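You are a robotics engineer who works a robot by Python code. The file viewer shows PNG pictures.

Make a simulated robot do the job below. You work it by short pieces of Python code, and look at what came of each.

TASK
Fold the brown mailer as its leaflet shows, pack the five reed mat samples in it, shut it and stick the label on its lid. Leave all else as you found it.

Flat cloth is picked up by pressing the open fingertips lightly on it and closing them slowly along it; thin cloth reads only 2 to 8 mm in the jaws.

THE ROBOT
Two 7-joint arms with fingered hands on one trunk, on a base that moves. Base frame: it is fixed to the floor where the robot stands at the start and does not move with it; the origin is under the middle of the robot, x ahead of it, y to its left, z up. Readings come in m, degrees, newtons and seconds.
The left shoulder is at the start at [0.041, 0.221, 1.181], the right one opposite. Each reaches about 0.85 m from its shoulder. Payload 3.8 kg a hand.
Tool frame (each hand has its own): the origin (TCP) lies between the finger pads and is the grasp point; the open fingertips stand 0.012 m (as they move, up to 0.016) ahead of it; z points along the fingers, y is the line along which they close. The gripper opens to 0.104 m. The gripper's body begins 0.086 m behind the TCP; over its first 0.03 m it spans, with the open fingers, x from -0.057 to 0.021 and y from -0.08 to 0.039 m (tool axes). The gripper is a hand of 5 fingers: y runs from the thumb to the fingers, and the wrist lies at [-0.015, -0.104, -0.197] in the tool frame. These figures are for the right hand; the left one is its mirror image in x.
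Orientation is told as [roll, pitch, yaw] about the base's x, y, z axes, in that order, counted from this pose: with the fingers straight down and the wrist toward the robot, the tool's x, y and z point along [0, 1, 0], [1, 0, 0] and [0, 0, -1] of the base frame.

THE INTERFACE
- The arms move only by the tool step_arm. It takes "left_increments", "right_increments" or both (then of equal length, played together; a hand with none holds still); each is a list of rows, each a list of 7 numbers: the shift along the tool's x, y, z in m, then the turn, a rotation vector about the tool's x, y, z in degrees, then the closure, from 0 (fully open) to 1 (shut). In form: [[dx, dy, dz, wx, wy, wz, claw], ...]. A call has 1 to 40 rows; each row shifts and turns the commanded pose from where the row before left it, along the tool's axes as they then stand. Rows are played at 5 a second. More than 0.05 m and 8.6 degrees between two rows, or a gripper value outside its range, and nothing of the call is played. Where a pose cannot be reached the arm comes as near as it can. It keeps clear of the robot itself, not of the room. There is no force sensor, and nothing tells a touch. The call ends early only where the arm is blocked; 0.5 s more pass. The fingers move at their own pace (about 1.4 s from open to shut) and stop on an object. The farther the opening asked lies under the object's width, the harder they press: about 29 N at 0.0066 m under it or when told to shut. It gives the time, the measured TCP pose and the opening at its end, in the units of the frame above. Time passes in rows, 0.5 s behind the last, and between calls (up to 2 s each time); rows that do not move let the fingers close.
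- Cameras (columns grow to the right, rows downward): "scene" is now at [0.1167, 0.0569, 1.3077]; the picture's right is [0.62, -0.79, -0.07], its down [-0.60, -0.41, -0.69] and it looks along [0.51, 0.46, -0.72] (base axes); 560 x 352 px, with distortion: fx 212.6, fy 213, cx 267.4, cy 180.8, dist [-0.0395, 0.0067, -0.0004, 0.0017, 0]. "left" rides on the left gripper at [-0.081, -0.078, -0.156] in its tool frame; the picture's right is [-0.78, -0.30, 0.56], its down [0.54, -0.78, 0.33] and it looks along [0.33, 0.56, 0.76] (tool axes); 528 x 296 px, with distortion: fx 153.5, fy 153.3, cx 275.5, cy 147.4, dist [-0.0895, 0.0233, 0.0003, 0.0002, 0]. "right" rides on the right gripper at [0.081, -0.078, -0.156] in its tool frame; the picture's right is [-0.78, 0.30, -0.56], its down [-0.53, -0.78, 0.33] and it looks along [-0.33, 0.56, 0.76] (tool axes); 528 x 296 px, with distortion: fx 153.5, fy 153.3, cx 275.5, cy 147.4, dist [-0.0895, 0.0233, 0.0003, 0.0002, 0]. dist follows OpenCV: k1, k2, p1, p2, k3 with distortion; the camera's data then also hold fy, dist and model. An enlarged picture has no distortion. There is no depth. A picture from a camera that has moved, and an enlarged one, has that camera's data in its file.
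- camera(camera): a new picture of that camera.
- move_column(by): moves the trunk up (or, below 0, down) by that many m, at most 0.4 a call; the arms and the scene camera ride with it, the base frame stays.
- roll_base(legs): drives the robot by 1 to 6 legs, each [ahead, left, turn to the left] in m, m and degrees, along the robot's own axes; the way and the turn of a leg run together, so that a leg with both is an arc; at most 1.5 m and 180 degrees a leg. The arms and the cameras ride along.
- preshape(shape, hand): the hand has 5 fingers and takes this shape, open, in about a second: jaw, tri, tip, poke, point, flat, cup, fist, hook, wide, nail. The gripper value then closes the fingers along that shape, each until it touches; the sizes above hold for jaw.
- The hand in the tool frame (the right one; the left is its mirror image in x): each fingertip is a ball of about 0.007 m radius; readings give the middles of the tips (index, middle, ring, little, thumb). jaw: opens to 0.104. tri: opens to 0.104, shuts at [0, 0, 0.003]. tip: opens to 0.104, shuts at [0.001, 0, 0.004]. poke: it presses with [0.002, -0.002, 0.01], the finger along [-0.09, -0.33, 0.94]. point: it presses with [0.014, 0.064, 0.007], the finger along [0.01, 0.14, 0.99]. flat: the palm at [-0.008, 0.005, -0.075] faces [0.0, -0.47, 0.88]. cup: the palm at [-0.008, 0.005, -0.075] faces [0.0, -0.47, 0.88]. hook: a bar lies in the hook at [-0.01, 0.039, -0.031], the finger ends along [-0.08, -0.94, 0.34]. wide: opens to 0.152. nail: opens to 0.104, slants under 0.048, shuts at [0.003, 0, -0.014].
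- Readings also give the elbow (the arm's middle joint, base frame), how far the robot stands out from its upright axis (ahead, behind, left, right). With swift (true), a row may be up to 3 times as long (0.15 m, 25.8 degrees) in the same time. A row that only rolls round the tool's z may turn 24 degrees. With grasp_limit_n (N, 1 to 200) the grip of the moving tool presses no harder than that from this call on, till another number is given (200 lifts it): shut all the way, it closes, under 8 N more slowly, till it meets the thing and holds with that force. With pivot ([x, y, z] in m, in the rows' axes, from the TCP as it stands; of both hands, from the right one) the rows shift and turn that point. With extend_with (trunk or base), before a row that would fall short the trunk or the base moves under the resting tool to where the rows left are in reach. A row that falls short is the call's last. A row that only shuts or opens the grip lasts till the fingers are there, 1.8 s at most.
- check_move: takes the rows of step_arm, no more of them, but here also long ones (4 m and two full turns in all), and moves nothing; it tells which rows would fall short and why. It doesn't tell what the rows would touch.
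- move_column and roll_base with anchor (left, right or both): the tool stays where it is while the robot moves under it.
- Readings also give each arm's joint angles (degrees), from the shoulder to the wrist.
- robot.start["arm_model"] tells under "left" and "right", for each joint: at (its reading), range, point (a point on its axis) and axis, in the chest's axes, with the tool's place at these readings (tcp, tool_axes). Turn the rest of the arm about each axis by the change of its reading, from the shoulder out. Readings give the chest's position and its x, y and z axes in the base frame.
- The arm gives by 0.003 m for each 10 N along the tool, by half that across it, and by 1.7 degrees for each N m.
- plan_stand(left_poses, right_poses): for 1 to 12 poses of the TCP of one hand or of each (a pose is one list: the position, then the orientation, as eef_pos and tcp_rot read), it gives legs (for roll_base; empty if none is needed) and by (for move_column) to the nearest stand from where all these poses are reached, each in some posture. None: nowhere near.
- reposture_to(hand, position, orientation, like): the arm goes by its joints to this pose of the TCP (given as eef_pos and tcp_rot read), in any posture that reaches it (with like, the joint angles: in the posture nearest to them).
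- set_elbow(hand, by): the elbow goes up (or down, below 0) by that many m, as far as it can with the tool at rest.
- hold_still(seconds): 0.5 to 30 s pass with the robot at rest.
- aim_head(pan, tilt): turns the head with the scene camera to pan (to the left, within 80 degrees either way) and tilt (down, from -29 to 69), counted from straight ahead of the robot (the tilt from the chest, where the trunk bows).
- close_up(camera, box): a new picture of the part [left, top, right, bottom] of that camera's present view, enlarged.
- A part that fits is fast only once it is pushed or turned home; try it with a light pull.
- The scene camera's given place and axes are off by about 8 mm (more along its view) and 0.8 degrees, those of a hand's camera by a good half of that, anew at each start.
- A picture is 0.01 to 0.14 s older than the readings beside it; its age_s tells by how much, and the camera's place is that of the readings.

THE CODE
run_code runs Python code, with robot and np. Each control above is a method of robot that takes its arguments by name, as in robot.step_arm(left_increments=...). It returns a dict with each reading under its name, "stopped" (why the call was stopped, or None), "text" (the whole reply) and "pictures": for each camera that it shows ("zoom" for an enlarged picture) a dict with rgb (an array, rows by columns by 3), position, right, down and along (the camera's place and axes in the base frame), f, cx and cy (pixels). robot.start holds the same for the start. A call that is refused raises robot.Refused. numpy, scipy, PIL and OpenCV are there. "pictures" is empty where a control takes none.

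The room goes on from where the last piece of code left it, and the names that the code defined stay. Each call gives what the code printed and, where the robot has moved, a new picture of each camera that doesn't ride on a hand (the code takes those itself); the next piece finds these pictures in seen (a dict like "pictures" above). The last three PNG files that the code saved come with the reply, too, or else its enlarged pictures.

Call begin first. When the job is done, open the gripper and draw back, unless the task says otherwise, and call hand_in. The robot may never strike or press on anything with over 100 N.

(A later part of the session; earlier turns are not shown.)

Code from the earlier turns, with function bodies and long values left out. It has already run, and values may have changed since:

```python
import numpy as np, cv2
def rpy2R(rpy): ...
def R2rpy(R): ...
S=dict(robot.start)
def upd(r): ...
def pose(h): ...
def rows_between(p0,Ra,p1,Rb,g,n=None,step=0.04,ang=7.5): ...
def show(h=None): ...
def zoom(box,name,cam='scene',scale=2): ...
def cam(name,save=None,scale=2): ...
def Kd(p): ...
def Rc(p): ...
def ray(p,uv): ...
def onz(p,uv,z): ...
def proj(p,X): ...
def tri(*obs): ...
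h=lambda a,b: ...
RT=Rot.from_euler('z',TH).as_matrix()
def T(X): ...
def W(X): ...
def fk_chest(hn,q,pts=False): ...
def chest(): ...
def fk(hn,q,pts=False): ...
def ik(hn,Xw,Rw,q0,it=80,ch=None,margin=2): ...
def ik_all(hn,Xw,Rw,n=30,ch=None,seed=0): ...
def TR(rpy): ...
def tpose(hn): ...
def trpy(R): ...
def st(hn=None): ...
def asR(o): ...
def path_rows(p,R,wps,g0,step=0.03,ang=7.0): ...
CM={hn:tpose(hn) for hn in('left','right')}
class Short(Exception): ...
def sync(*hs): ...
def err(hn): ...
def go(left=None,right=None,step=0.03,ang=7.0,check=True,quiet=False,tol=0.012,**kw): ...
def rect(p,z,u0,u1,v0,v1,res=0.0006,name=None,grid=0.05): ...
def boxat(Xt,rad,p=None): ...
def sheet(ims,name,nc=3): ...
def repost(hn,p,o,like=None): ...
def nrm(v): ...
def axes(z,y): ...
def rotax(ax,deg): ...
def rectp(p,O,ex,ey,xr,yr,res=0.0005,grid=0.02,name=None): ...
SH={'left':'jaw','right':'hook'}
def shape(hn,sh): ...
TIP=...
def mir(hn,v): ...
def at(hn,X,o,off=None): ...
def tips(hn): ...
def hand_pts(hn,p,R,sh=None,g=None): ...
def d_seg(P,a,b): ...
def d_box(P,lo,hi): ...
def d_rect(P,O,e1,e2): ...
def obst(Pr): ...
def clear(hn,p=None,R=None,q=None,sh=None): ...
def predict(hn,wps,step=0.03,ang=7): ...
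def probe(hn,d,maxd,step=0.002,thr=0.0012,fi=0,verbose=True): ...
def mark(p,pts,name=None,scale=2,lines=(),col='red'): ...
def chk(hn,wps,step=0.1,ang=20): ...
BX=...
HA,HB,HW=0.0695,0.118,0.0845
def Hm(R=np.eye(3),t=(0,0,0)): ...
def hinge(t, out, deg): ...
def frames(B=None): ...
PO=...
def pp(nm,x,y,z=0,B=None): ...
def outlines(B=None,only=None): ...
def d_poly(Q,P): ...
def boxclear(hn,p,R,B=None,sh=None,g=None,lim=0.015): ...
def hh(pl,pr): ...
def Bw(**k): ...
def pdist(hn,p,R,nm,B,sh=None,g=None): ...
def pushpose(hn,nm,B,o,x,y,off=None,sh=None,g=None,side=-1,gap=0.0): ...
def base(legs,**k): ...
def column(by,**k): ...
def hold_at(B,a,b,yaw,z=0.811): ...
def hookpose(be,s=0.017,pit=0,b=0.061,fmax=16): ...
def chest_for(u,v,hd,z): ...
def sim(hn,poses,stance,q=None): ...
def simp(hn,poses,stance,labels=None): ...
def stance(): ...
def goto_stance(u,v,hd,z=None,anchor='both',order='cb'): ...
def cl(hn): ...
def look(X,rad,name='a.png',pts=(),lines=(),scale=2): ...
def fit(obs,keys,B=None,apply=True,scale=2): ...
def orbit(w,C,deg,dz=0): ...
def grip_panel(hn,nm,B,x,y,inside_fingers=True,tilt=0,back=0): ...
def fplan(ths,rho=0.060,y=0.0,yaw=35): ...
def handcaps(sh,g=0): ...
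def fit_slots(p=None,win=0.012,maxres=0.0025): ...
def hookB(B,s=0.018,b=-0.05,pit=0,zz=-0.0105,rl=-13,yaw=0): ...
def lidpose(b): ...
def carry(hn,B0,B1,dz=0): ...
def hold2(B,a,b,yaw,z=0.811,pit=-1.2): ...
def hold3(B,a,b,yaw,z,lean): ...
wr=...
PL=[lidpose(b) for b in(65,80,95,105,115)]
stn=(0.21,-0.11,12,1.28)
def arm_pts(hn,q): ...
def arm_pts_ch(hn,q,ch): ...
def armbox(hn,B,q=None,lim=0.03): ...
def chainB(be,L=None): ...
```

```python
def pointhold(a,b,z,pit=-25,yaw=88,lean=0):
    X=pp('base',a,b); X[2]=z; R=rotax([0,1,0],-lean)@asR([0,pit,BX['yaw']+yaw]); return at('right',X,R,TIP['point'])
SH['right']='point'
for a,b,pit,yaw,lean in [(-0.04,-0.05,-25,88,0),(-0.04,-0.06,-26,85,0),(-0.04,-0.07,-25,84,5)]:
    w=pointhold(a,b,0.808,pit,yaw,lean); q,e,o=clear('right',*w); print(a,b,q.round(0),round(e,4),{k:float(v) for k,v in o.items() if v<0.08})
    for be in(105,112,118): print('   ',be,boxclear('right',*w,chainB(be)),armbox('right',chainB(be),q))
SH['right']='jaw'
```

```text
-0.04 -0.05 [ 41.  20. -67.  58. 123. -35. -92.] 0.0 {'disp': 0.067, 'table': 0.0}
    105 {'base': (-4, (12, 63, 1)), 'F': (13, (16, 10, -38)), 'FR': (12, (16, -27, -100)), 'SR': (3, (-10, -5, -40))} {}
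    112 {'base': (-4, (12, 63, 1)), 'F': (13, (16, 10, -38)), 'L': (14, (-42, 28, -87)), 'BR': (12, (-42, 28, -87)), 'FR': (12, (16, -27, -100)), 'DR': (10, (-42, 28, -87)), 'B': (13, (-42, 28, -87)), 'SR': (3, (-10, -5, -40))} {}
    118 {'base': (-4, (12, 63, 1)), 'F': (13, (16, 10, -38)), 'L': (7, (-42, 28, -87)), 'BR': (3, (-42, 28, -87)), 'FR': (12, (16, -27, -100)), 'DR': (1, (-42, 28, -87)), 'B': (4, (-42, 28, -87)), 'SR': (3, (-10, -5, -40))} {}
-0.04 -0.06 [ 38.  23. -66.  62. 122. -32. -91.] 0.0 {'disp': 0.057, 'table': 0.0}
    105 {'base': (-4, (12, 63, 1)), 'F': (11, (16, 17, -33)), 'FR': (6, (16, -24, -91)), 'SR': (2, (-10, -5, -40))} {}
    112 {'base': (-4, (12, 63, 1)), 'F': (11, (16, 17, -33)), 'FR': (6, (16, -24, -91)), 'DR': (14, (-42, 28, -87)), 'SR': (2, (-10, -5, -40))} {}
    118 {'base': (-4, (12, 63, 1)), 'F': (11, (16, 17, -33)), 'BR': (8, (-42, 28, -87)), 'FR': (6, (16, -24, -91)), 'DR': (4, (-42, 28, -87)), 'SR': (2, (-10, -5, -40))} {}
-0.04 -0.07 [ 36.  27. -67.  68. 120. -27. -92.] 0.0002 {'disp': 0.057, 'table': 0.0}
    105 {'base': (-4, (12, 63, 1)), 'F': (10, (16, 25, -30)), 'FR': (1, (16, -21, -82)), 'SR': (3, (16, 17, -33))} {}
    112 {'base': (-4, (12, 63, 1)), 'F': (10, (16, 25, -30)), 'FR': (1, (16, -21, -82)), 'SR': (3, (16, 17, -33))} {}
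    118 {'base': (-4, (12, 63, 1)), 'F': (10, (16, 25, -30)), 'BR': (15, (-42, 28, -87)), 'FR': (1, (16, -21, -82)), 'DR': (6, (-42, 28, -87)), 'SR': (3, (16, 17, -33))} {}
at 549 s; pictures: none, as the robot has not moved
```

```python
go(left=[lidpose(68)],step=0.01)
p,R=CM['right']
go(right=[(p+[0,0,0.03],R),(p+[-0.01,-0.06,0.11],R)],step=0.02)
shape('right','point'); sync('right')
wr=[pointhold(-0.04,-0.06,0.90),pointhold(-0.04,-0.05,0.83),pointhold(-0.04,-0.05,0.806)]
print(chk('right',wr)); predict('right',wr)
go(right=wr[:1]); fit_slots(); go(right=wr[1:2],step=0.02); go(right=wr[2:],step=0.005); print(tips('right'),S['right_fingertips'])
p=look([0.74,0.08,0.86],0.17,'a.png',pts=tips('right'),lines=outlines(chainB(68)))
```

```text
left T [0.8228 0.0923 1.0495] [ -0.8  -6.8 -14.2] w 0.04 q [50, 13, -28, 78, 32, -73, 2] el [0.41 0.21 1.11] t 550.4
   err mm [ 0.9 -1.6 -0.6] deg [-0.  -0.1 -0.4]
right T [0.6873 0.0328 0.9257] [-9.9 -0.9 87.4] w 0.0525 q [78, 27, -99, 89, 77, -36, -15] el [ 0.56 -0.37  1.21] t 552.5
   err mm [0.1 1.6 6.2] deg [-0.6  0.1  0.1]
every row is in reach
right q [ 42.  20. -69.  57. 125. -35. -93.] emax 0.0002 elbow [ 0.47 -0.36  1.07] {'roller': 0.417, 'post': 0.375, 'frame': 0.365, 'leaflet': 0.119, 'disp': 0.067, 'table': -0.002}
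right T [0.6795 0.0131 0.8746] [  0.4 -24.9  86.8] w 0.0001 q [50, 34, -76, 80, 118, -30, -71] el [ 0.5  -0.42  1.11] t 555.4
   err mm [ 0.2 -0.5  0.3] deg [-0.1  0.4 -0.1]
slots found 1
right T [0.6781 0.0241 0.8048] [  0.3 -24.8  86.9] w 0.0001 q [43, 24, -70, 65, 121, -33, -86] el [ 0.48 -0.37  1.07] t 556.6
   err mm [-1.3  0.5  0.5] deg [-0.2  0.3 -0. ]
right T [0.6774 0.025  0.7825] [  0.2 -24.9  86.9] w 0.0001 q [41, 21, -69, 58, 124, -35, -92] el [ 0.47 -0.36  1.07] t 558.1
   err mm [-2.   1.5  2.2] deg [-0.1  0.2 -0.1]
[[ 0.6666  0.0821  0.8093]
 [ 0.6853 -0.005   0.831 ]
 [ 0.7011 -0.0116  0.8341]
 [ 0.713  -0.0144  0.8396]
 [ 0.6613  0.0432  0.8212]] [[0.0139, 0.0625, -0.0005], [-0.0093, -0.0064, -0.0565], [-0.0254, -0.0103, -0.0618], [-0.0374, -0.0099, -0.0677], [0.0172, 0.032, -0.0278]]
at 558 s; pictures: scene, a.png
```

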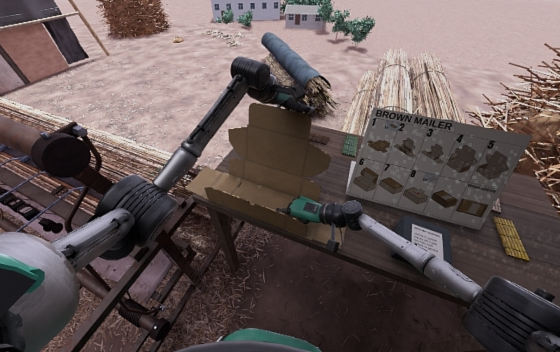

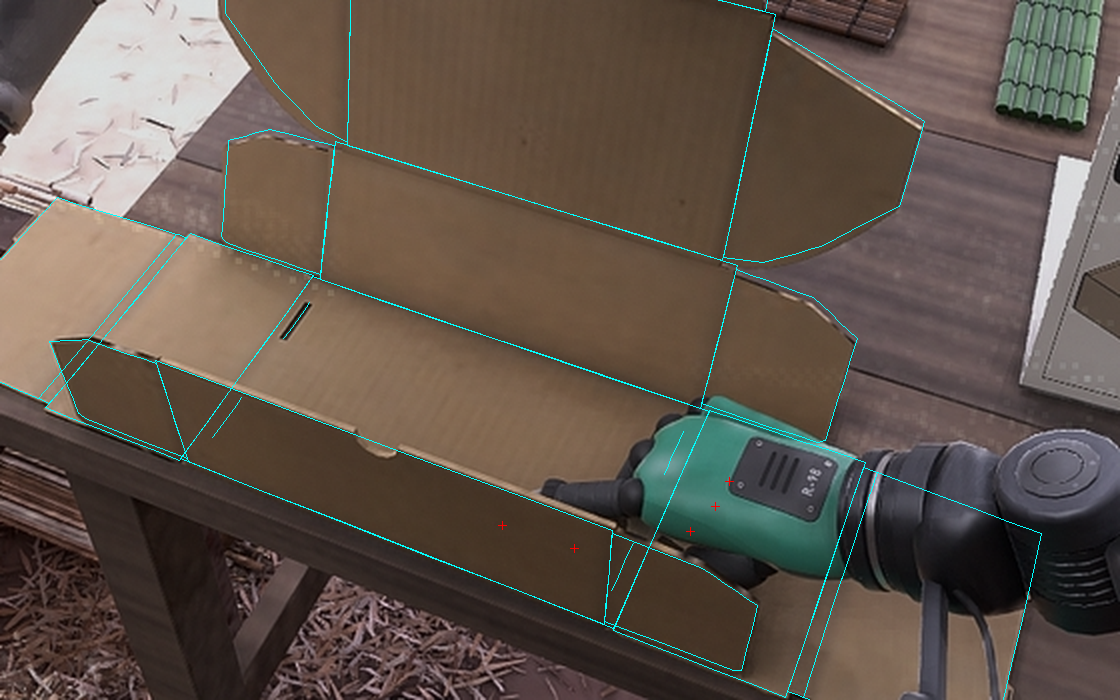

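```python
p,R=CM['right']; go(right=[(p-[0,0,0.002],R)],quiet=True)
go(left=[lidpose(b) for b in(75,82,89,96,102)],step=0.012); print(cl('left'))
p=look([0.70,0.10,0.90],0.19,'a.png',pts=tips('left'),lines=outlines(chainB(102)))
cam('right','b.png')
```

```text
left T [0.6433 0.0957 1.0274] [  8.3 -15.2 -13.6] w 0.04 q [15, 32, -26, 130, 17, -74, 16] el [0.24 0.27 1.04] t 563.1
   err mm [-0.8 -2.6 -0.4] deg [ 0.1  0.2 -0.1]
{}
at 563 s; pictures: scene, a.png, b.png
```

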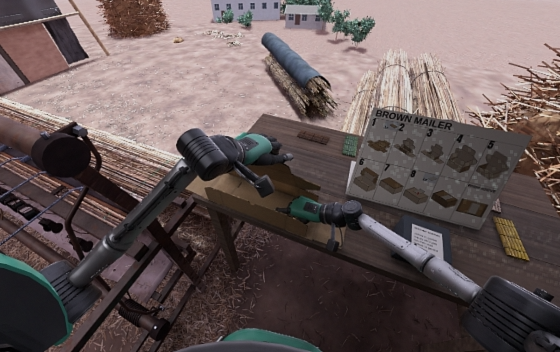

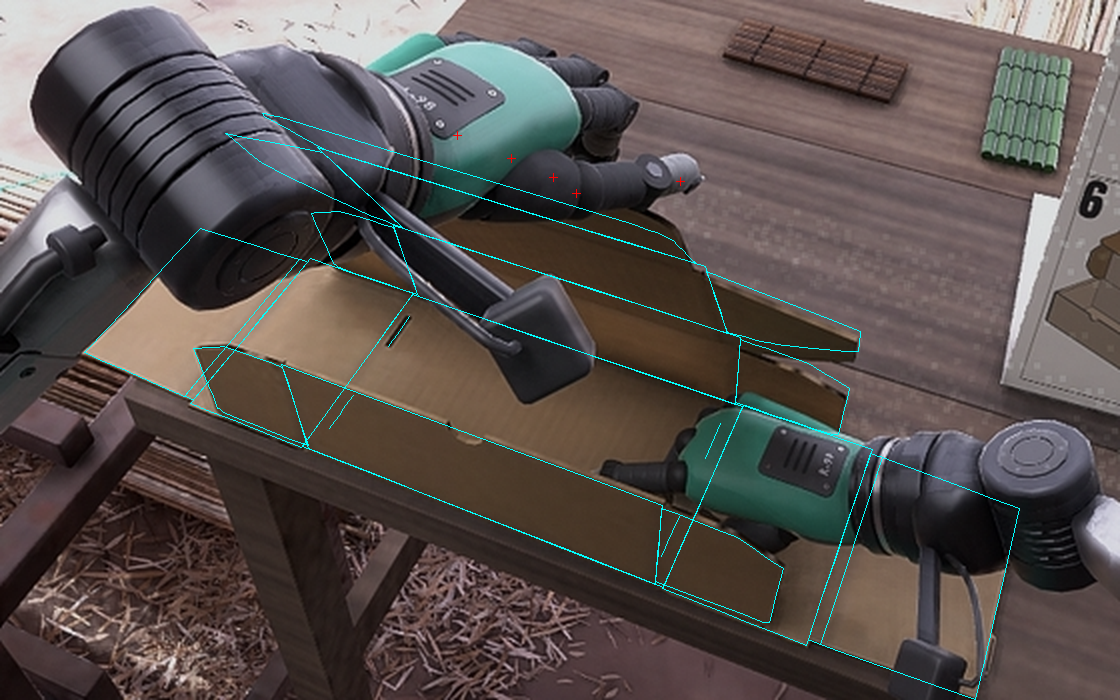

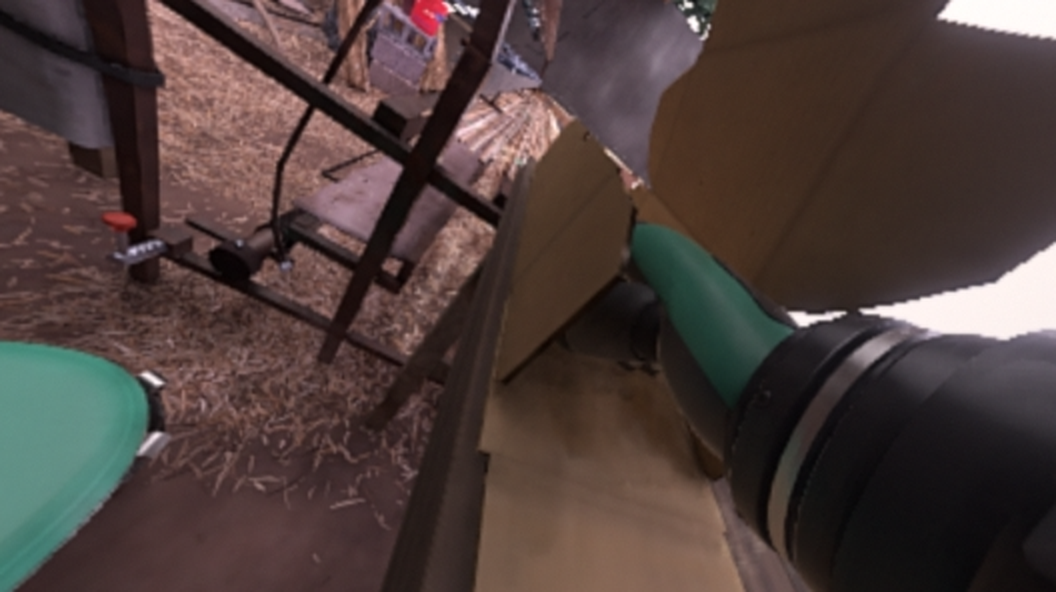

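```python
go(left=[lidpose(b) for b in(108,114)],step=0.012)
look([0.70,0.10,0.90],0.19,'a.png',pts=tips('left'),lines=outlines(chainB(114)))
upd(robot.hold_still(seconds=20))
go(left=[lidpose(b) for b in(108,100,92,85,78)],step=0.012)
p=look([0.74,0.10,0.92],0.19,'b.png',pts=tips('left'),lines=outlines(chainB(85)))
cam('left','c.png')
```

```text
left T [0.5954 0.0981 0.9977] [ 10.2 -18.8 -12.6] w 0.04 q [0, 37, -25, 138, 6, -66, 21] el [0.17 0.28 1.03] t 565.3
   err mm [-0.8 -1.  -0.9] deg [-0.3 -0.1  0.1]
left T [0.7663 0.0923 1.0528] [  2.1  -9.2 -14.2] w 0.04 q [41, 19, -28, 98, 29, -76, 7] el [0.37 0.23 1.08] t 589.7
   err mm [ 0.5 -3.3 -1.6] deg [-0.1  0.  -0.1]
at 590 s; pictures: scene, a.png, b.png, c.png
```

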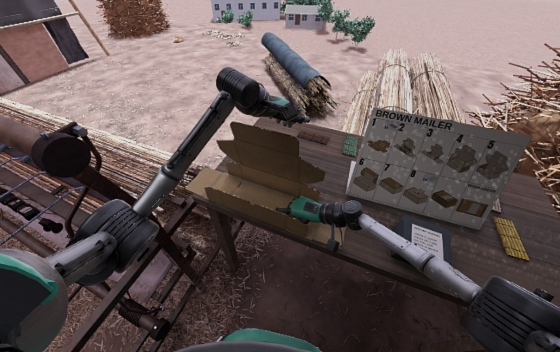

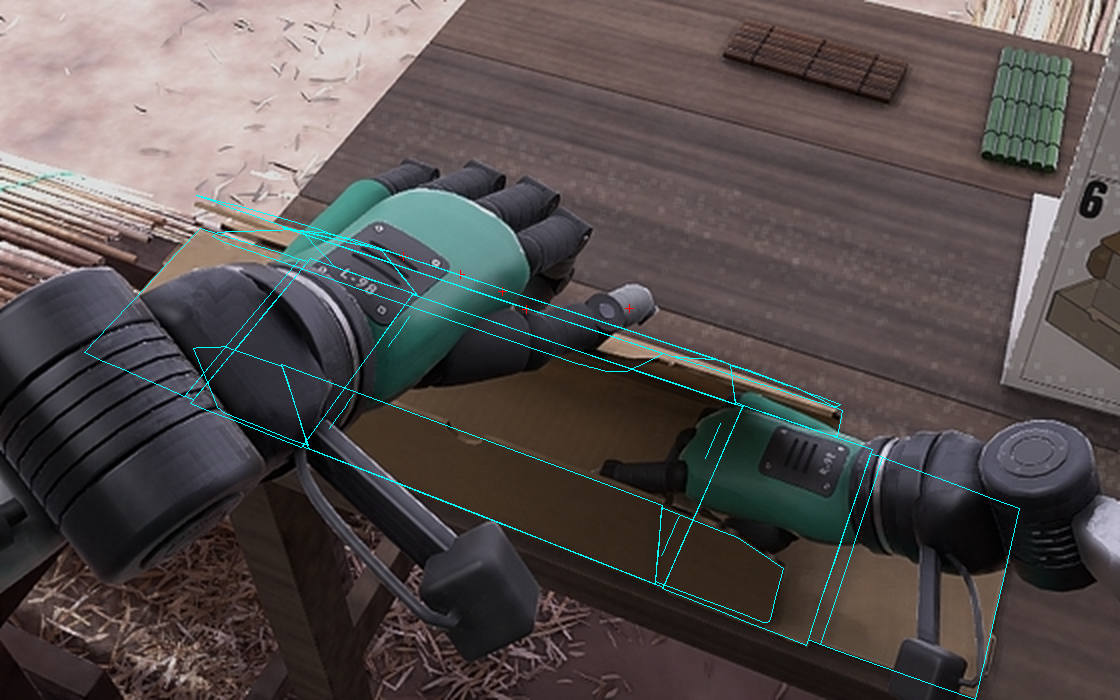

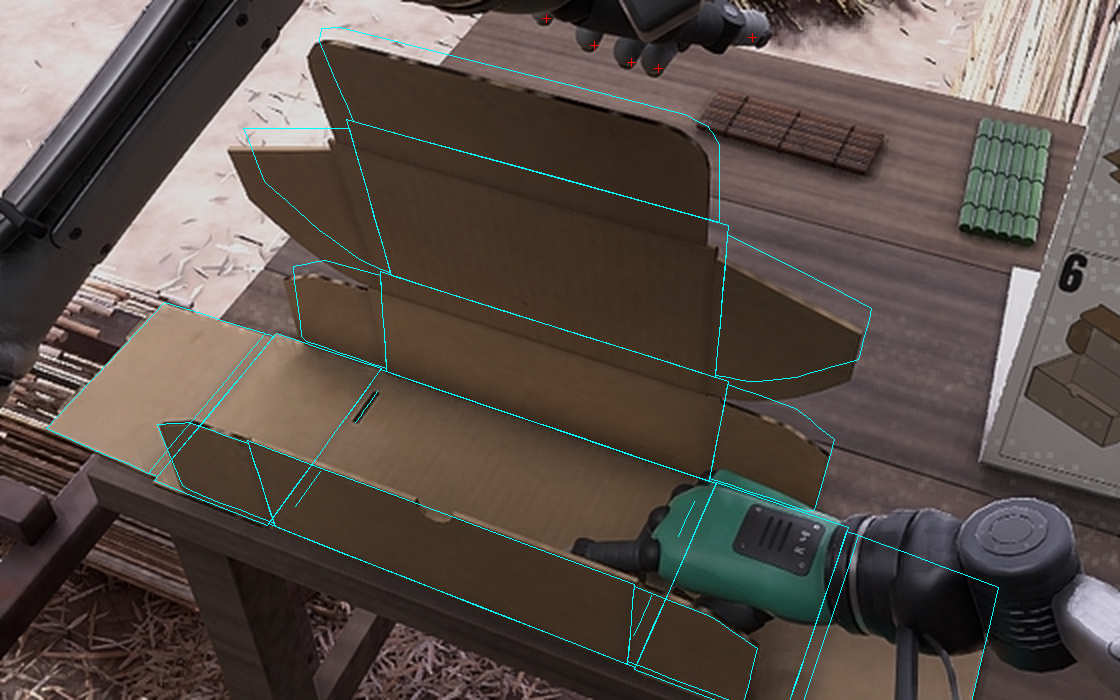

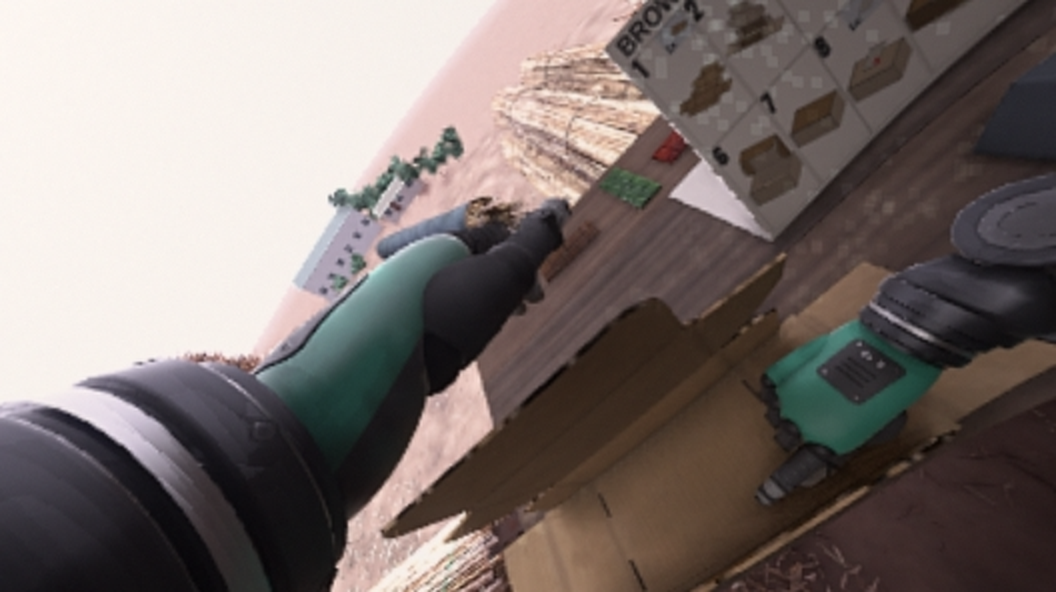

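```python
obs=[(p,'base',0.0368,0.11,366,407),(p,'B',HW,0.1134,372,288),(p,'BL',0.0654,-0.066,285,282),(p,'BR',0.0654,0.066,832,455),(p,'L',0.135,0.1056,328,140),(p,'L',0.135,-0.1056,717,248),
 (p,'DL',0.0745,-0.103,229,149),(p,'DR',0.0745,0.103,864,336),(p,'Tk',0.078,0.078,335,41),(p,'Tk',0.078,-0.078,675,128),(p,'F',HW,-0.1134,246,440),(p,'FL',0.0654,0.066,157,424)]
fit(obs,['u','v','yaw','B','L','Tk','F'],chainB(90))
```

```text
{'u': 0.7088, 'v': 0.1296, 'yaw': -0.8539, 'B': 94.9008, 'L': 7.4407, 'Tk': 1.2259, 'F': 88.0005} rms px 3.5
at 590 s; pictures: none, as the robot has not moved
```

```python
o=[0,-10,0]; off=np.array([-0.01,0.068,-0.04])
w0=pushpose('left','Tk',BX,o,0.05,0.0,off,side=1,gap=0.012)
ws=[pushpose('left','Tk',Bw(B=b,L=l,Tk=t),o,0.05,0.0,off,side=1) for b,l,t in[(95,7,1),(86,1,-1),(77,-5,-3)]]
p,R=CM['left']
wl=[(p+[0,0,0.07],R),(w0[0]+[0,0,0.075],o),w0]
print([w[0].round(3) for w in wl+ws]); print(chk('left',wl+ws)); predict('left',wl+ws); print([boxclear('left',*(w[0],asR(w[1]))) for w in wl])
go(left=wl,step=0.02); go(left=ws,step=0.01); go(left=[ws[0],w0],step=0.012)
p=look([0.74,0.10,0.92],0.19,'b.png',lines=outlines(Bw(B=88,L=2)))
```

```text
[array([0.766, 0.096, 1.124]), array([0.649, 0.12 , 1.087]), array([0.649, 0.12 , 1.012]), array([0.662, 0.119, 1.015]), array([0.724, 0.119, 1.023]), array([0.786, 0.118, 1.014])]
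every row is in reach
left q [ 38.  17. -29.  93.  18. -72.  19.] emax 0.0000 elbow [0.36 0.22 1.07] {'roller': 0.116, 'post': 0.128, 'frame': 0.304, 'leaflet': 0.183, 'disp': 0.392, 'table': 0.219}
[{}, {}, {'Tk': (12, (10, 71, -37))}]
left T [0.6506 0.1186 1.0116] [ -0.1 -10.   -0.5] w 0.04 q [16, 29, -23, 125, 18, -79, 25] el [0.25 0.26 1.03] t 593.6
   err mm [ 1.5 -1.  -0.7] deg [-0.1  0.  -0.5]
left T [0.7869 0.1164 1.0146] [-0.1 -9.9 -0.5] w 0.04 q [38, 17, -28, 92, 18, -72, 18] el [0.36 0.22 1.07] t 597.3
   err mm [ 0.7 -1.2  0.3] deg [-0.1  0.1 -0.5]
left T [0.6513 0.118  1.0117] [ -0.1 -10.1  -0.5] w 0.04 q [17, 30, -23, 125, 18, -80, 26] el [0.25 0.26 1.04] t 600.3
   err mm [ 2.2 -1.6 -0.6] deg [-0.1 -0.1 -0.5]
at 600 s; pictures: scene, b.png
```

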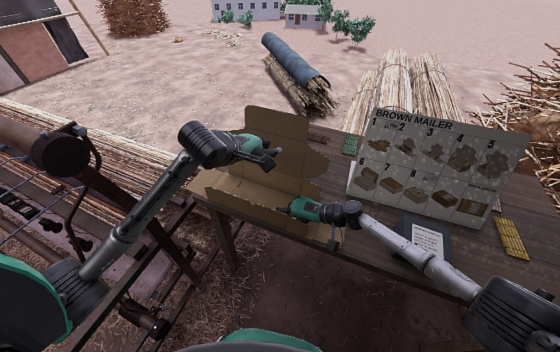

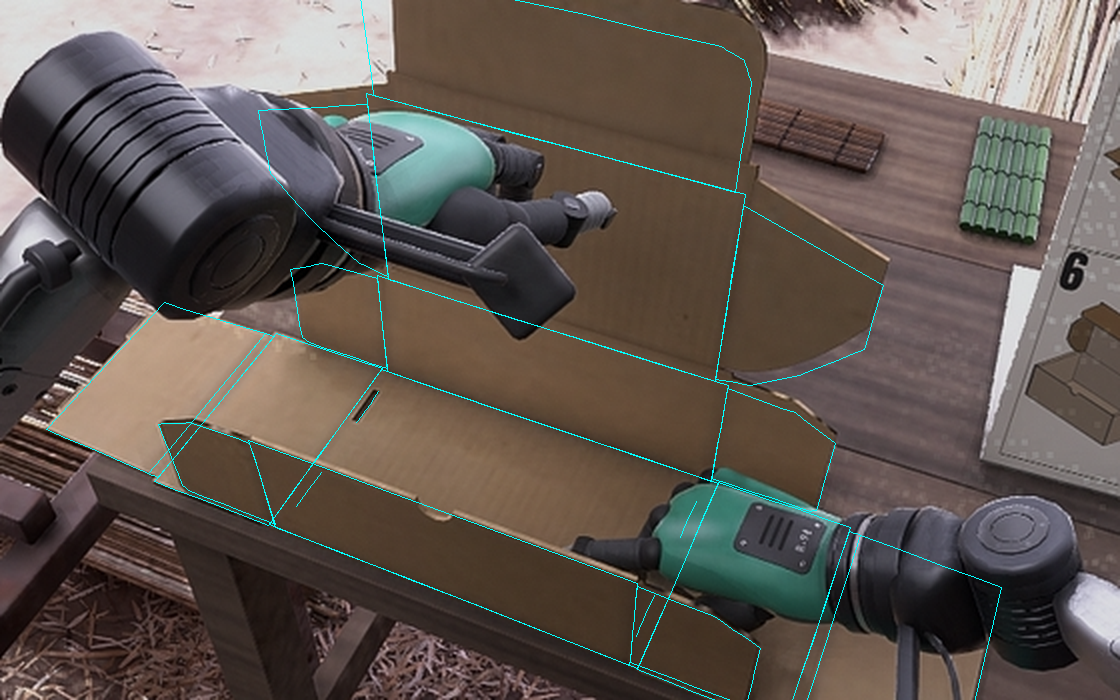

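```python
obs=[(p,'base',0.0368,0.11,366,407),(p,'BR',0.0654,0.066,838,433),(p,'L',0.135,0.1056,386,70),(p,'L',0.135,-0.1056,760,166),(p,'DR',0.0745,0.103,889,258),(p,'L',0,-0.1056,721,369),(p,'F',HW,-0.1134,246,440)]
fit(obs,['B','L','F']); BX.update(Tk=0)
go(left=[([0.62,0.24,1.02],[0,-10,-15])]); shape('left','point'); sync('left')
p,R=CM['right']; go(right=[(p+[0,0,0.03],R),(p+[0,-0.02,0.13],R),([0.68,0.02,0.95],[0,0,87])],step=0.02)
shape('right','jaw'); go(right=[(None,None,0.25,1)],quiet=True); sync('right')
wr=[hold3(BX,-0.018,0.0,88,0.94,6),hold3(BX,-0.015,0.0,88,0.83,6),hold3(BX,-0.015,0.0,88,0.8095,6)]
print(chk('right',wr)); predict('right',wr); q=clear('right',*wr[-1])[0]; print(boxclear('right',*wr[-1],Bw(FL=115,BL=115,B=95)),armbox('right',Bw(B=95),q))
def earplan(hn,nm,angs,ors,x=0.050,yy=0.035,B=None):
    sg={'FL':1,'BR':1,'FR':-1,'BL':-1}[nm]; out=[]
    for an,o in zip(angs,ors):
        C=dict(B or BX); C[nm]=an; R=asR([o[0],o[1],o[2]+BX['yaw']]) if not isinstance(o,np.ndarray) else o
        out.append(pushpose(hn,nm,C,R,x,sg*yy,side=-1))
    return out
angs=[0,20,40,60,80,95,110]
def report(hn,nm,angs,ws,other=None,B=None):
    q=np.array(S[hn+'_joint angles'],float); oh='left' if hn=='right' else 'right'; other=other or CM[oh]
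    for an,w in zip(angs,ws):
        C=dict(B or BX); C[nm]=an; q,e=ik(hn,W(w[0]),RT@w[1],q); o=clear(hn,*w,q)[2]
        print(an,q.round(0).astype(int).tolist(),'e%.3f'%e,boxclear(hn,*w,C,lim=0.008),armbox(hn,C,q,0.015),{k:float(v) for k,v in o.items() if v<0.04},'hh%.3f'%(hh(w,other) if hn=='left' else hh(other,w)))
wFL=earplan('left','FL',angs,[[0,-20,np.interp(a,[0,110],[-15,-70])] for a in angs]); report('left','FL',angs,wFL,wr[-1])
wBL=earplan('left','BL',angs,[[0,-8,np.interp(a,[0,110],[-75,-75])] for a in angs],yy=0.04); report('left','BL',angs,wBL,wr[-1])
```

```text
{'B': 80.1008, 'L': 3.7977, 'F': 87.4299} rms px 1.9
left T [0.6205 0.2382 1.0206] [  0.  -10.1 -14.9] w 0.04 q [6, 48, 0, 120, 55, -66, -2] el [0.19 0.34 1.08] t 602.0
   err mm [ 0.5 -1.8  0.6] deg [-0.  -0.1  0.1]
right T [0.6795 0.0201 0.9516] [ 0.1  0.1 86.7] w 0.0959 q [82, 28, -98, 86, 96, -42, -23] el [ 0.56 -0.38  1.23] t 606.5
   err mm [-0.5  0.1  1.6] deg [-0.1  0.1 -0.3]
every row is in reach
right q [ 65.  -2. -97.  44.  96. -31. -42.] emax 0.0001 elbow [ 0.52 -0.23  1.14] {'roller': 0.327, 'post': 0.303, 'frame': 0.275, 'leaflet': 0.178, 'disp': 0.205, 'table': -0.004}
{'base': (-8, (0, -46, 2))} {'L': 12, 'Tk': 16, 'DR': 9}
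0 [-15, 42, 2, 93, 89, -32, -57] e0.000 {'FL': (0, (-12, 63, 1))} {} {'post': 0.004, 'table': 0.031} hh0.118
20 [-3, 42, -2, 81, 98, -44, -72] e0.000 {'FL': (0, (-12, 63, 1))} {} {'post': -0.028, 'table': 0.031} hh0.111
40 [10, 41, -7, 68, 101, -55, -82] e0.000 {'FL': (0, (-12, 63, 1))} {} {'post': -0.051, 'table': 0.032} hh0.101
60 [24, 38, -13, 53, 101, -66, -92] e0.000 {'FL': (0, (-12, 63, 1))} {} {'post': -0.04, 'table': 0.033} hh0.087
80 [40, 32, -19, 33, 98, -77, -104] e0.000 {'FL': (0, (-12, 63, 1))} {} {'post': -0.021, 'table': 0.033} hh0.072
95 [58, 25, -23, 4, 93, -84, -119] e0.008 {'FL': (0, (-12, 63, 1))} {} {'post': 0.009, 'table': 0.033} hh0.058
110 [59, 23, -24, 4, 90, -87, -121] e0.023 {'FL': (0, (-12, 63, 1))} {} {'post': 0.024, 'table': 0.033} hh0.045
0 [69, 19, -31, 4, 76, -84, -117] e0.119 {'BL': (0, (-12, 51, -32))} {} {'table': 0.032} hh0.120
20 [68, 20, -30, 4, 76, -85, -117] e0.101 {'BL': (0, (-12, 54, -24))} {} {'table': 0.037} hh0.111
40 [68, 21, -28, 4, 75, -86, -118] e0.083 {'BL': (0, (-12, 63, 1))} {} {} hh0.099
60 [67, 21, -27, 4, 75, -86, -117] e0.068 {'BL': (0, (-12, 63, 1))} {} {} hh0.086
80 [67, 20, -26, 4, 74, -86, -117] e0.054 {'BL': (0, (-12, 63, 1))} {} {} hh0.071
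95 [67, 19, -25, 4, 74, -85, -117] e0.046 {'BL': (0, (-12, 63, 1)), 'DL': (7, (42, 28, -87))} {} {} hh0.059
110 [66, 18, -24, 4, 74, -85, -116] e0.041 {'BL': (0, (-12, 63, 1)), 'DL': (6, (42, 28, -87))} {} {} hh0.046
at 608 s; pictures: scene
```

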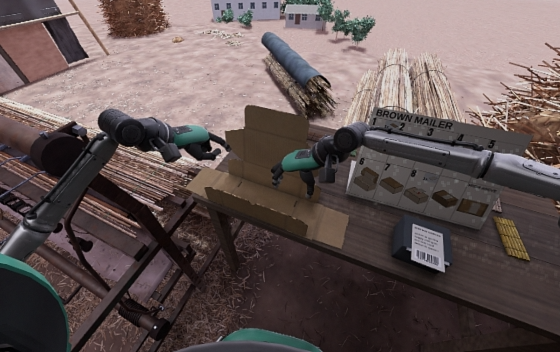

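```python
def evalseq(hn,ws,stn,q0):
    ch=chest_for(*stn); q=np.array(q0,float); mn=9;em=0;qs=[]
    for w in ws:
        q2,e=ik(hn,W(w[0]),RT@asR(w[1]),q,ch=ch,it=40)
        if e>0.002: return -1,None
        q=q2; qs.append(q); o=obst(arm_pts_ch(hn,q,ch)); mn=min(mn,min(o.values()))
    return mn,qs
BX.update(B=83,L=1)
qL=[30,35,-15,90,45,-70,-10]; qR=[65,5,-97,60,90,-35,-35]
angs3=[0,45,80,110]
cands={}
for y0,y1,pit in[(0,-35,-10),(-10,-45,-5),(-45,-70,-5),(-70,-80,-5)]:
    cands[('FL',y0,y1,pit)]=earplan('left','FL',angs3,[[0,pit,np.interp(a,[0,110],[y0,y1])] for a in angs3])
for y0,y1,pit in[(-75,-75,-8),(-65,-60,-8),(-85,-70,-5)]:
    cands[('BL',y0,y1,pit)]=earplan('left','BL',angs3,[[0,pit,np.interp(a,[0,110],[y0,y1])] for a in angs3],yy=0.04)
stns=[(0.21,-0.11,12,1.28),(0.25,-0.12,0,1.25),(0.32,-0.11,-10,1.25),(0.38,-0.09,-20,1.25),(0.38,-0.09,-20,1.32)]
for s_ in stns:
    print(s_,'R',round(evalseq('right',[wr[-1]],s_,qR)[0],3),{k:round(float(evalseq('left',v,s_,qL)[0]),3) for k,v in cands.items()})
for k,v in cands.items():
    print(k,[boxclear('left',*w,Bw(**{k[0]:a}),lim=0.004) for a,w in zip(angs3,v)],[round(hh(w,wr[-1]),3) for w in v])
```

```text
(0.21, -0.11, 12, 1.28) R 0.154 {('FL', 0, -35, -10): 0.008, ('FL', -10, -45, -5): -0.008, ('FL', -45, -70, -5): -0.059, ('FL', -70, -80, -5): -1.0, ('BL', -75, -75, -8): -1.0, ('BL', -65, -60, -8): -1.0, ('BL', -85, -70, -5): -1.0}
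(0.25, -0.12, 0, 1.25) R 0.155 {('FL', 0, -35, -10): 0.008, ('FL', -10, -45, -5): -0.009, ('FL', -45, -70, -5): -0.058, ('FL', -70, -80, -5): -0.032, ('BL', -75, -75, -8): -1.0, ('BL', -65, -60, -8): -1.0, ('BL', -85, -70, -5): -1.0}
(0.32, -0.11, -10, 1.25) R 0.159 {('FL', 0, -35, -10): 0.01, ('FL', -10, -45, -5): -0.006, ('FL', -45, -70, -5): -0.059, ('FL', -70, -80, -5): -0.032, ('BL', -75, -75, -8): -0.002, ('BL', -65, -60, -8): -0.004, ('BL', -85, -70, -5): -0.003}
(0.38, -0.09, -20, 1.25) R 0.161 {('FL', 0, -35, -10): -1.0, ('FL', -10, -45, -5): -0.003, ('FL', -45, -70, -5): -0.056, ('FL', -70, -80, -5): -0.027, ('BL', -75, -75, -8): -0.01, ('BL', -65, -60, -8): -0.006, ('BL', -85, -70, -5): -0.01}
(0.38, -0.09, -20, 1.32) R 0.156 {('FL', 0, -35, -10): 0.017, ('FL', -10, -45, -5): -0.002, ('FL', -45, -70, -5): -0.054, ('FL', -70, -80, -5): -0.029, ('BL', -75, -75, -8): -0.006, ('BL', -65, -60, -8): -0.003, ('BL', -85, -70, -5): -0.003}
('FL', 0, -35, -10) [{'FL': (0, (-12, 63, 1))}, {'FL': (0, (-12, 63, 1))}, {'FL': (0, (-12, 63, 1))}, {'FL': (0, (-12, 63, 1))}] [0.118, 0.098, 0.071, 0.045]
('FL', -10, -45, -5) [{'FL': (0, (-12, 63, 1))}, {'FL': (0, (-12, 63, 1))}, {'FL': (0, (-12, 63, 1))}, {'FL': (0, (-12, 63, 1))}] [0.118, 0.098, 0.071, 0.045]
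('FL', -45, -70, -5) [{'FL': (0, (-12, 63, 1))}, {'FL': (0, (-12, 63, 1))}, {'FL': (0, (-12, 63, 1))}, {'FL': (0, (-12, 63, 1))}] [0.117, 0.098, 0.072, 0.045]
('FL', -70, -80, -5) [{'FL': (0, (-12, 63, 1))}, {'FL': (0, (-12, 63, 1))}, {'FL': (0, (-12, 63, 1))}, {'FL': (0, (-12, 63, 1))}] [0.117, 0.098, 0.072, 0.045]
('BL', -75, -75, -8) [{'BL': (0, (-12, 51, -32))}, {'BL': (0, (-12, 63, 1))}, {'BL': (0, (-12, 63, 1))}, {'BL': (0, (-12, 63, 1)), 'DL': (4, (42, 28, -87))}] [0.119, 0.096, 0.071, 0.045]
('BL', -65, -60, -8) [{'BL': (0, (-12, 51, -32))}, {'BL': (0, (-12, 63, 1))}, {'BL': (0, (-12, 63, 1))}, {'BL': (0, (-12, 63, 1))}] [0.12, 0.096, 0.071, 0.045]
('BL', -85, -70, -5) [{'BL': (0, (-12, 54, -24))}, {'BL': (0, (-12, 63, 1))}, {'BL': (0, (-12, 63, 1))}, {'BL': (0, (-12, 63, 1))}] [0.117, 0.096, 0.071, 0.045]
at 608 s; pictures: none, as the robot has not moved
```

```python
wl=[([0.70,0.31,1.10],[0,0,-20])]; predict('left',wl); go(left=wl); print(cl('left'))
go(right=[(None,None,0.6,1)],quiet=True)
wr=[grip_panel('right','F',BX,0.050,0.0,back=b) for b in(0.075,0.0)]
print(chk('right',wr));predict('right',wr); print(boxclear('right',*wr[1]),[hh(CM['left'],w) for w in wr])
go(right=wr[:1]); go(right=wr[1:],step=0.015); go(right=[(None,None,1.0,1)],grasp_limit_n=25); print(S['right_fingertips'])
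B0=Bw(); B1=Bw(u=0.675,v=0.035,yaw=0)
go(right=[carry('right',B0,B1,0.001)],step=0.008,ang=2)
BX.update(B1)
p=look([0.68,0.04,0.86],0.2,'a.png',lines=outlines())
```

```text
left q [ 46.  44. -17.  88.  64. -85. -16.] emax 0.0000 elbow [0.32 0.34 1.14] {'roller': 0.031, 'post': 0.063, 'frame': 0.317, 'leaflet': 0.379, 'disp': 0.53, 'table': 0.236}
left T [0.7008 0.31   1.0986] [ -0.2   0.1 -20.6] w 0.0 q [47, 44, -17, 87, 64, -86, -17] el [0.32 0.34 1.15] t 610.0
   err mm [ 0.8 -0.  -1.4] deg [-0.2  0.2 -0.6]
{'roller': 0.031, 'post': 0.069}
every row is in reach
right q [  68.  -10. -104.   66.   31.  -79.  105.] emax 0.0001 elbow [ 0.51 -0.19  1.16] {'roller': 0.204, 'post': 0.205, 'frame': 0.328, 'leaflet': 0.207, 'disp': 0.242, 'table': 0.043}
{} [0.12563749499526056, 0.17644395099036636]
right T [0.6314 0.1299 0.9273] [-0.1 -2.6 -0.7] w 0.0406 q [70, -6, -94, 77, 30, -89, 99] el [ 0.52 -0.21  1.17] t 614.7
   err mm [-0.8 -0.9 -1.5] deg [-0.1 -0.   0.1]
right T [0.6346 0.1331 0.8522] [-0.1 -2.8 -0.5] w 0.0406 q [58, -8, -93, 66, 18, -82, 97] el [ 0.49 -0.2   1.12] t 616.0
   err mm [-1.   2.4 -1.7] deg [-0.1 -0.2  0.3]
right T [0.6345 0.1328 0.8522] [-0.1 -2.8 -0.5] w 0.0 q [59, -8, -93, 66, 18, -82, 97] el [ 0.5  -0.2   1.12] t 618.0
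   err mm [-1.1  2.1 -1.7] deg [-0.1 -0.2  0.3]
[[0.0044, 0.0056, 0.0043], [-0.0113, 0.0053, 0.0031], [-0.0272, 0.0066, -0.0009], [-0.0436, 0.0043, -0.011], [-0.0001, -0.007, 0.0024]]
right T [0.6023 0.0354 0.8527] [ 0.2 -3.   0.2] w 0.0 q [57, 12, -95, 95, 15, -89, 102] el [ 0.51 -0.3   1.11] t 621.1
   err mm [ 0.5  0.4 -2.2] deg [ 0.2 -0.4  0.2]
at 621 s; pictures: scene, a.png
```

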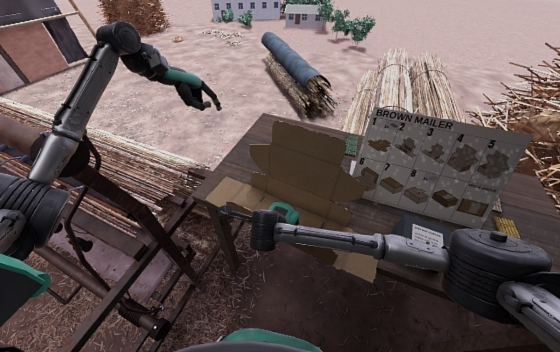

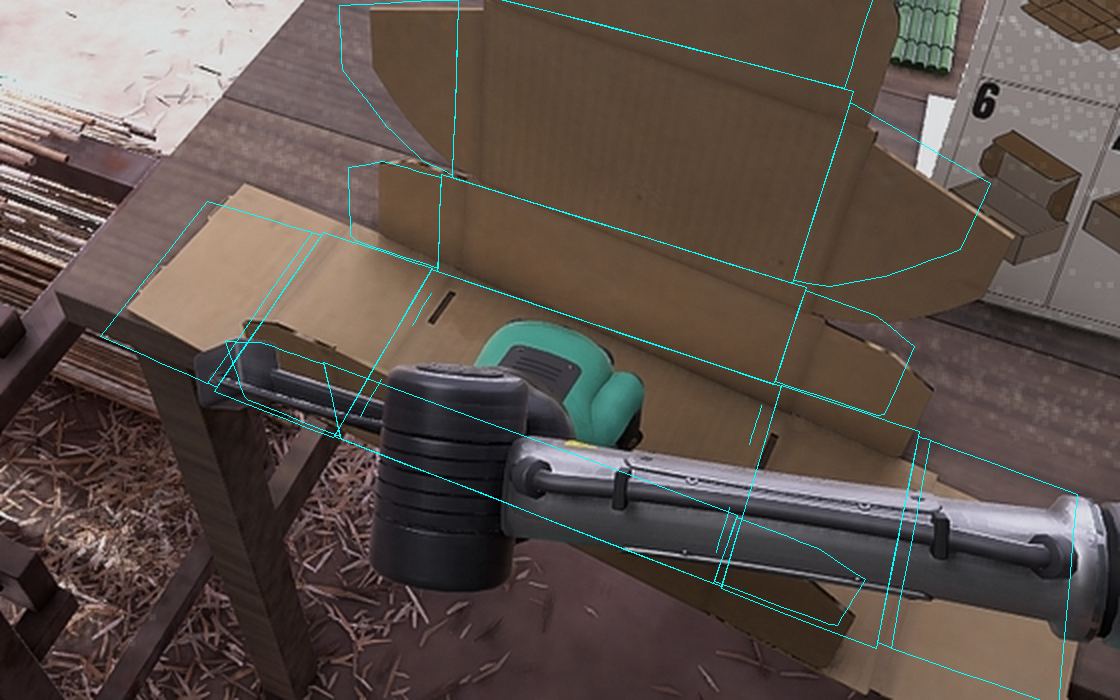

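```python
p0,R=CM['right']
go(right=[(p0+[-0.003,0.004,0],rotax([0,0,1],14)@R)],step=0.004,ang=2); print(S['right_fingertips'])
go(right=[(None,rotax([0,0,1],4)@R)],quiet=True,ang=3)
go(right=[(None,None,0.6,1)],grasp_limit_n=200,quiet=True)
p0,R=CM['right']; go(right=[(p0+[0,0,0.07],R),([0.60,-0.20,1.0],[0,0,50])])
go(left=[([0.68,0.22,1.08],[0,0,-20])])
goto_stance(0.17,-0.03,0,1.25,order='cb')
upd(robot.aim_head(pan=6,tilt=50)); sync()
fit_slots(win=0.02)
p=look([0.68,0.03,0.86],0.2,'a.png',lines=outlines())
```

```text
right T [0.5997 0.0387 0.8538] [ 0.  -2.8 14.2] w 0.0 q [60, 16, -98, 99, 16, -79, 93] el [ 0.52 -0.32  1.12] t 622.9
   err mm [ 0.9 -0.3 -1.1] deg [ 0.1 -0.2  0.2]
[[0.0048, 0.0061, 0.0051], [-0.01, 0.0038, 0.0044], [-0.027, 0.0039, -0.0018], [-0.0436, 0.0008, -0.0111], [0.0001, -0.0071, 0.0019]]
right T [ 0.6002 -0.1995  0.9987] [-0.1 -0.4 50.5] w 0.0419 q [74, 81, -90, 137, 60, -46, 26] el [ 0.4  -0.58  1.25] t 628.4
   err mm [ 0.2  0.5 -1.3] deg [ 0.2 -0.3  0.5]
left T [0.6801 0.2205 1.0796] [ -0.1   0.2 -20.6] w 0.0 q [40, 42, -20, 104, 58, -85, -3] el [0.3  0.33 1.12] t 629.8
   err mm [ 0.1  0.5 -0.4] deg [-0.   0.2 -0.6]
col None [ 0.197 -0.109  1.252] [-0.322, 0.135]
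base None [ 0.17  -0.029  0.   ] 0.2
left err [ 0.5  0.2 -0.7] [-0.3  0.2 -0.2] {'roller': -0.003, 'post': 0.022}
right err [-0.3 -2.1 -0.9] [-0.1 -0.2 -0.1] {}
left T [0.6805 0.2202 1.0793] [ -0.4   0.1 -20.2] w 0.0 q [39, 46, -16, 111, 55, -89, 9] el [0.34 0.39 1.1 ] t 635.2
right T [ 0.5997 -0.2021  0.9991] [-0.2 -0.1 49.9] w 0.0419 q [79, 72, -85, 122, 83, -49, 0] el [ 0.31 -0.52  1.23] t 635.2
slots 2 u,v,yaw [0.6679 0.0365] -2.37 res mm 0.4
at 636 s; pictures: scene, a.png
```

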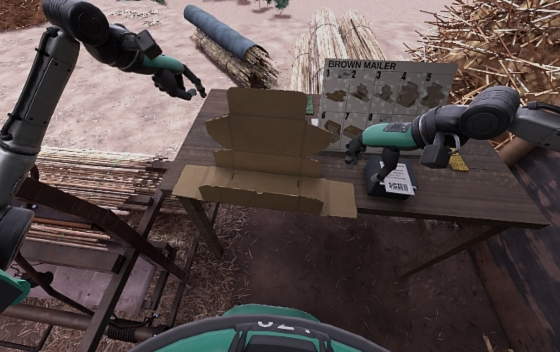

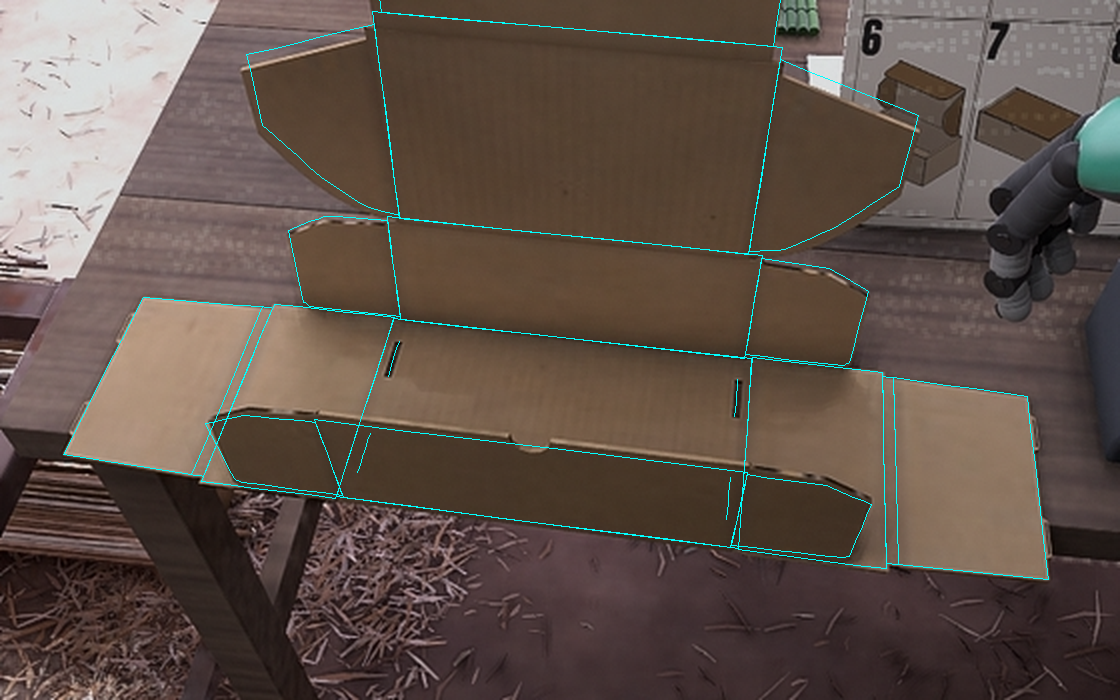

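```python
BX.update(F=90,B=83,L=5.5)
r=upd(robot.set_elbow(hand='left',by=-0.05)); print(r['stopped']); sync('left'); st('left'); print(cl('left'))
go(right=[(None,None,0.25,1)],quiet=True)
wr=[([0.64,-0.05,0.96],[0,0,75]),hold3(BX,-0.015,0.0,88,0.94,4),hold3(BX,-0.008,0.0,88,0.83,4),hold3(BX,-0.008,0.0,88,0.8095,4)]
print(chk('right',wr)); predict('right',wr); q=clear('right',*wr[-1])[0]; print(boxclear('right',*wr[-1],Bw(FL=115,BL=115,B=93,F=95)),armbox('right',Bw(B=93),q))
wFL=earplan('left','FL',angs,[[0,-10,np.interp(a,[0,110],[-10,-50])] for a in angs]); report('left','FL',angs,wFL,wr[-1])
wBL=earplan('left','BL',angs,[[0,-8,np.interp(a,[0,110],[-75,-65])] for a in angs],yy=0.04); report('left','BL',angs,wBL,wr[-1])
```

```text
None
left T [0.6803 0.2198 1.0794] [ -0.4   0.  -20.3] w 0.0 q [35, 28, -3, 111, 42, -101, -1] el [0.36 0.33 1.05] t 637.2
{'roller': 0.041, 'post': 0.054}
every row is in reach
right q [ 64.  17. -89.  68.  92. -40. -47.] emax 0.0000 elbow [ 0.45 -0.31  1.11] {'roller': 0.393, 'post': 0.373, 'frame': 0.364, 'leaflet': 0.183, 'disp': 0.133, 'table': -0.004}
{'base': (-8, (0, -46, 2)), 'L': (15, (-15, -104, -197)), 'DR': (14, (-15, -104, -197))} {'L': 5, 'Tk': 11, 'DR': 1}
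0 [-28, 19, 8, 127, 28, -49, -10] e0.000 {'FL': (0, (-12, 63, 1))} {} {} hh0.120
20 [-23, 27, 8, 121, 39, -49, -16] e0.000 {'FL': (0, (-12, 63, 1))} {} {'table': 0.033} hh0.113
40 [-17, 33, 5, 115, 49, -49, -23] e0.000 {'FL': (0, (-12, 63, 1))} {} {'table': 0.031} hh0.102
60 [-11, 37, 1, 110, 58, -50, -31] e0.000 {'FL': (0, (-12, 63, 1))} {} {'table': 0.031} hh0.088
80 [-4, 38, -4, 104, 65, -52, -39] e0.000 {'FL': (0, (-12, 63, 1))} {} {'table': 0.031} hh0.071
95 [0, 39, -7, 101, 69, -55, -45] e0.000 {'FL': (0, (-12, 63, 1))} {} {'table': 0.031} hh0.058
110 [4, 38, -9, 98, 72, -58, -50] e0.000 {'FL': (0, (-12, 63, 1))} {} {'table': 0.031} hh0.045
0 [60, 21, -13, 19, 68, -83, -102] e0.012 {'BL': (0, (-12, 51, -32))} {} {'table': 0.034} hh0.115
20 [50, 24, -11, 35, 70, -84, -95] e0.000 {'BL': (0, (-12, 54, -24))} {} {'table': 0.037} hh0.108
40 [40, 26, -9, 51, 71, -84, -87] e0.000 {'BL': (0, (-12, 63, 1))} {} {'table': 0.039} hh0.098
60 [33, 27, -7, 62, 71, -83, -81] e0.000 {'BL': (0, (-12, 63, 1))} {} {} hh0.086
80 [28, 27, -7, 69, 71, -82, -76] e0.000 {'BL': (0, (-12, 63, 1))} {} {} hh0.071
95 [26, 27, -7, 73, 70, -80, -73] e0.000 {'BL': (0, (-12, 63, 1))} {} {} hh0.059
110 [24, 26, -7, 76, 69, -79, -70] e0.000 {'BL': (0, (-12, 63, 1))} {} {} hh0.046
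at 638 s; pictures: scene
```

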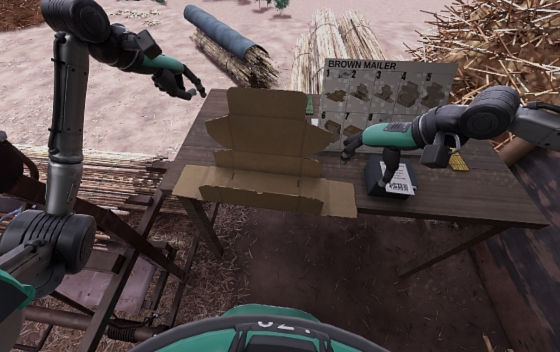

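```python
wr=[([0.64,-0.05,0.96],[0,0,75]),hold3(BX,-0.012,0.0,88,0.94,8),hold3(BX,-0.004,0.0,88,0.83,8),hold3(BX,-0.004,0.0,88,0.8095,8)]
go(right=wr[:3]); go(right=wr[3:],step=0.005); print(tips('right')[[0,4]])
w0=(wFL[0][0]+[-0.025,0.005,0],wFL[0][1]); app=[(w0[0]+[0.02,0.01,0.16],[0,-5,-12]),(w0[0]+[0,0,0.08],w0[1]),w0]
predict('left',app+wFL); print([boxclear('left',w[0],asR(w[1])) for w in app])
go(left=app); go(left=wFL[:4],step=0.008)
look([0.66,0.13,0.85],0.12,'a.png',pts=tips('left')[:1],lines=outlines(Bw(FL=60),['F','FL','base']))
go(left=wFL[4:],step=0.008)
look([0.66,0.13,0.85],0.12,'b.png',pts=tips('left')[:1],lines=outlines(Bw(FL=110),['F','FL','base']))
upd(robot.hold_still(seconds=12))
go(left=[wFL[5],wFL[4],wFL[3],wFL[2]],step=0.012)
p=look([0.66,0.13,0.85],0.12,'c.png',lines=outlines(Bw(FL=85),['F','FL','base']))
```

```text
right T [0.6637 0.0371 0.8292] [-8.1 -1.5 85.8] w 0.0779 q [66, 19, -90, 74, 86, -39, -42] el [ 0.45 -0.32  1.12] t 641.6
   err mm [-0.2  0.4 -0.8] deg [ 0.  -0.1 -0. ]
right T [0.6644 0.0388 0.8141] [-8.2 -1.1 85.7] w 0.0787 q [64, 18, -90, 71, 86, -38, -43] el [ 0.45 -0.31  1.11] t 643.0
   err mm [0.6 2.1 4.6] deg [-0.4 -0.2 -0.1]
[[ 0.6624  0.0848  0.8099]
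 [ 0.6621 -0.0107  0.8098]]
left q [  3.  31.  -3.  98.  67. -64. -53.] emax 0.0056 elbow [0.22 0.34 1.  ] {'roller': 0.053, 'post': 0.06, 'frame': 0.21, 'leaflet': 0.292, 'disp': 0.425, 'table': 0.031}
[{}, {}, {}]
left T [0.5139 0.2343 0.8296] [  0.  -10.  -12.5] w 0.0 q [-32, 13, 12, 129, 31, -50, -18] el [0.05 0.26 1.  ] t 646.8
   err mm [ 1.9 -0.2  0.6] deg [ 0.   0.  -0.1]
left T [0.6    0.2332 0.829 ] [  0.3 -10.2 -34.4] w 0.0961 q [-10, 28, 6, 110, 55, -57, -37] el [0.17 0.33 0.99] t 649.8
   err mm [ 0.9  3.  -0. ] deg [ 0.1 -0.3 -0.2]
left T [0.6261 0.2028 0.8306] [  0.2 -10.4 -52.3] w 0.0961 q [3, 31, -2, 98, 68, -64, -53] el [0.22 0.34 1.  ] t 651.8
   err mm [0.8 3.5 1.6] deg [-0.2 -0.4  0.1]
left T [0.5815 0.2362 0.8304] [  0.3 -10.  -27.1] w 0.0002 q [-16, 26, 8, 115, 48, -54, -29] el [0.14 0.32 0.99] t 665.6
   err mm [ 1.3 -0.   1.4] deg [ 0.3 -0.1 -0.1]
at 666 s; pictures: scene, a.png, b.png, c.png
```

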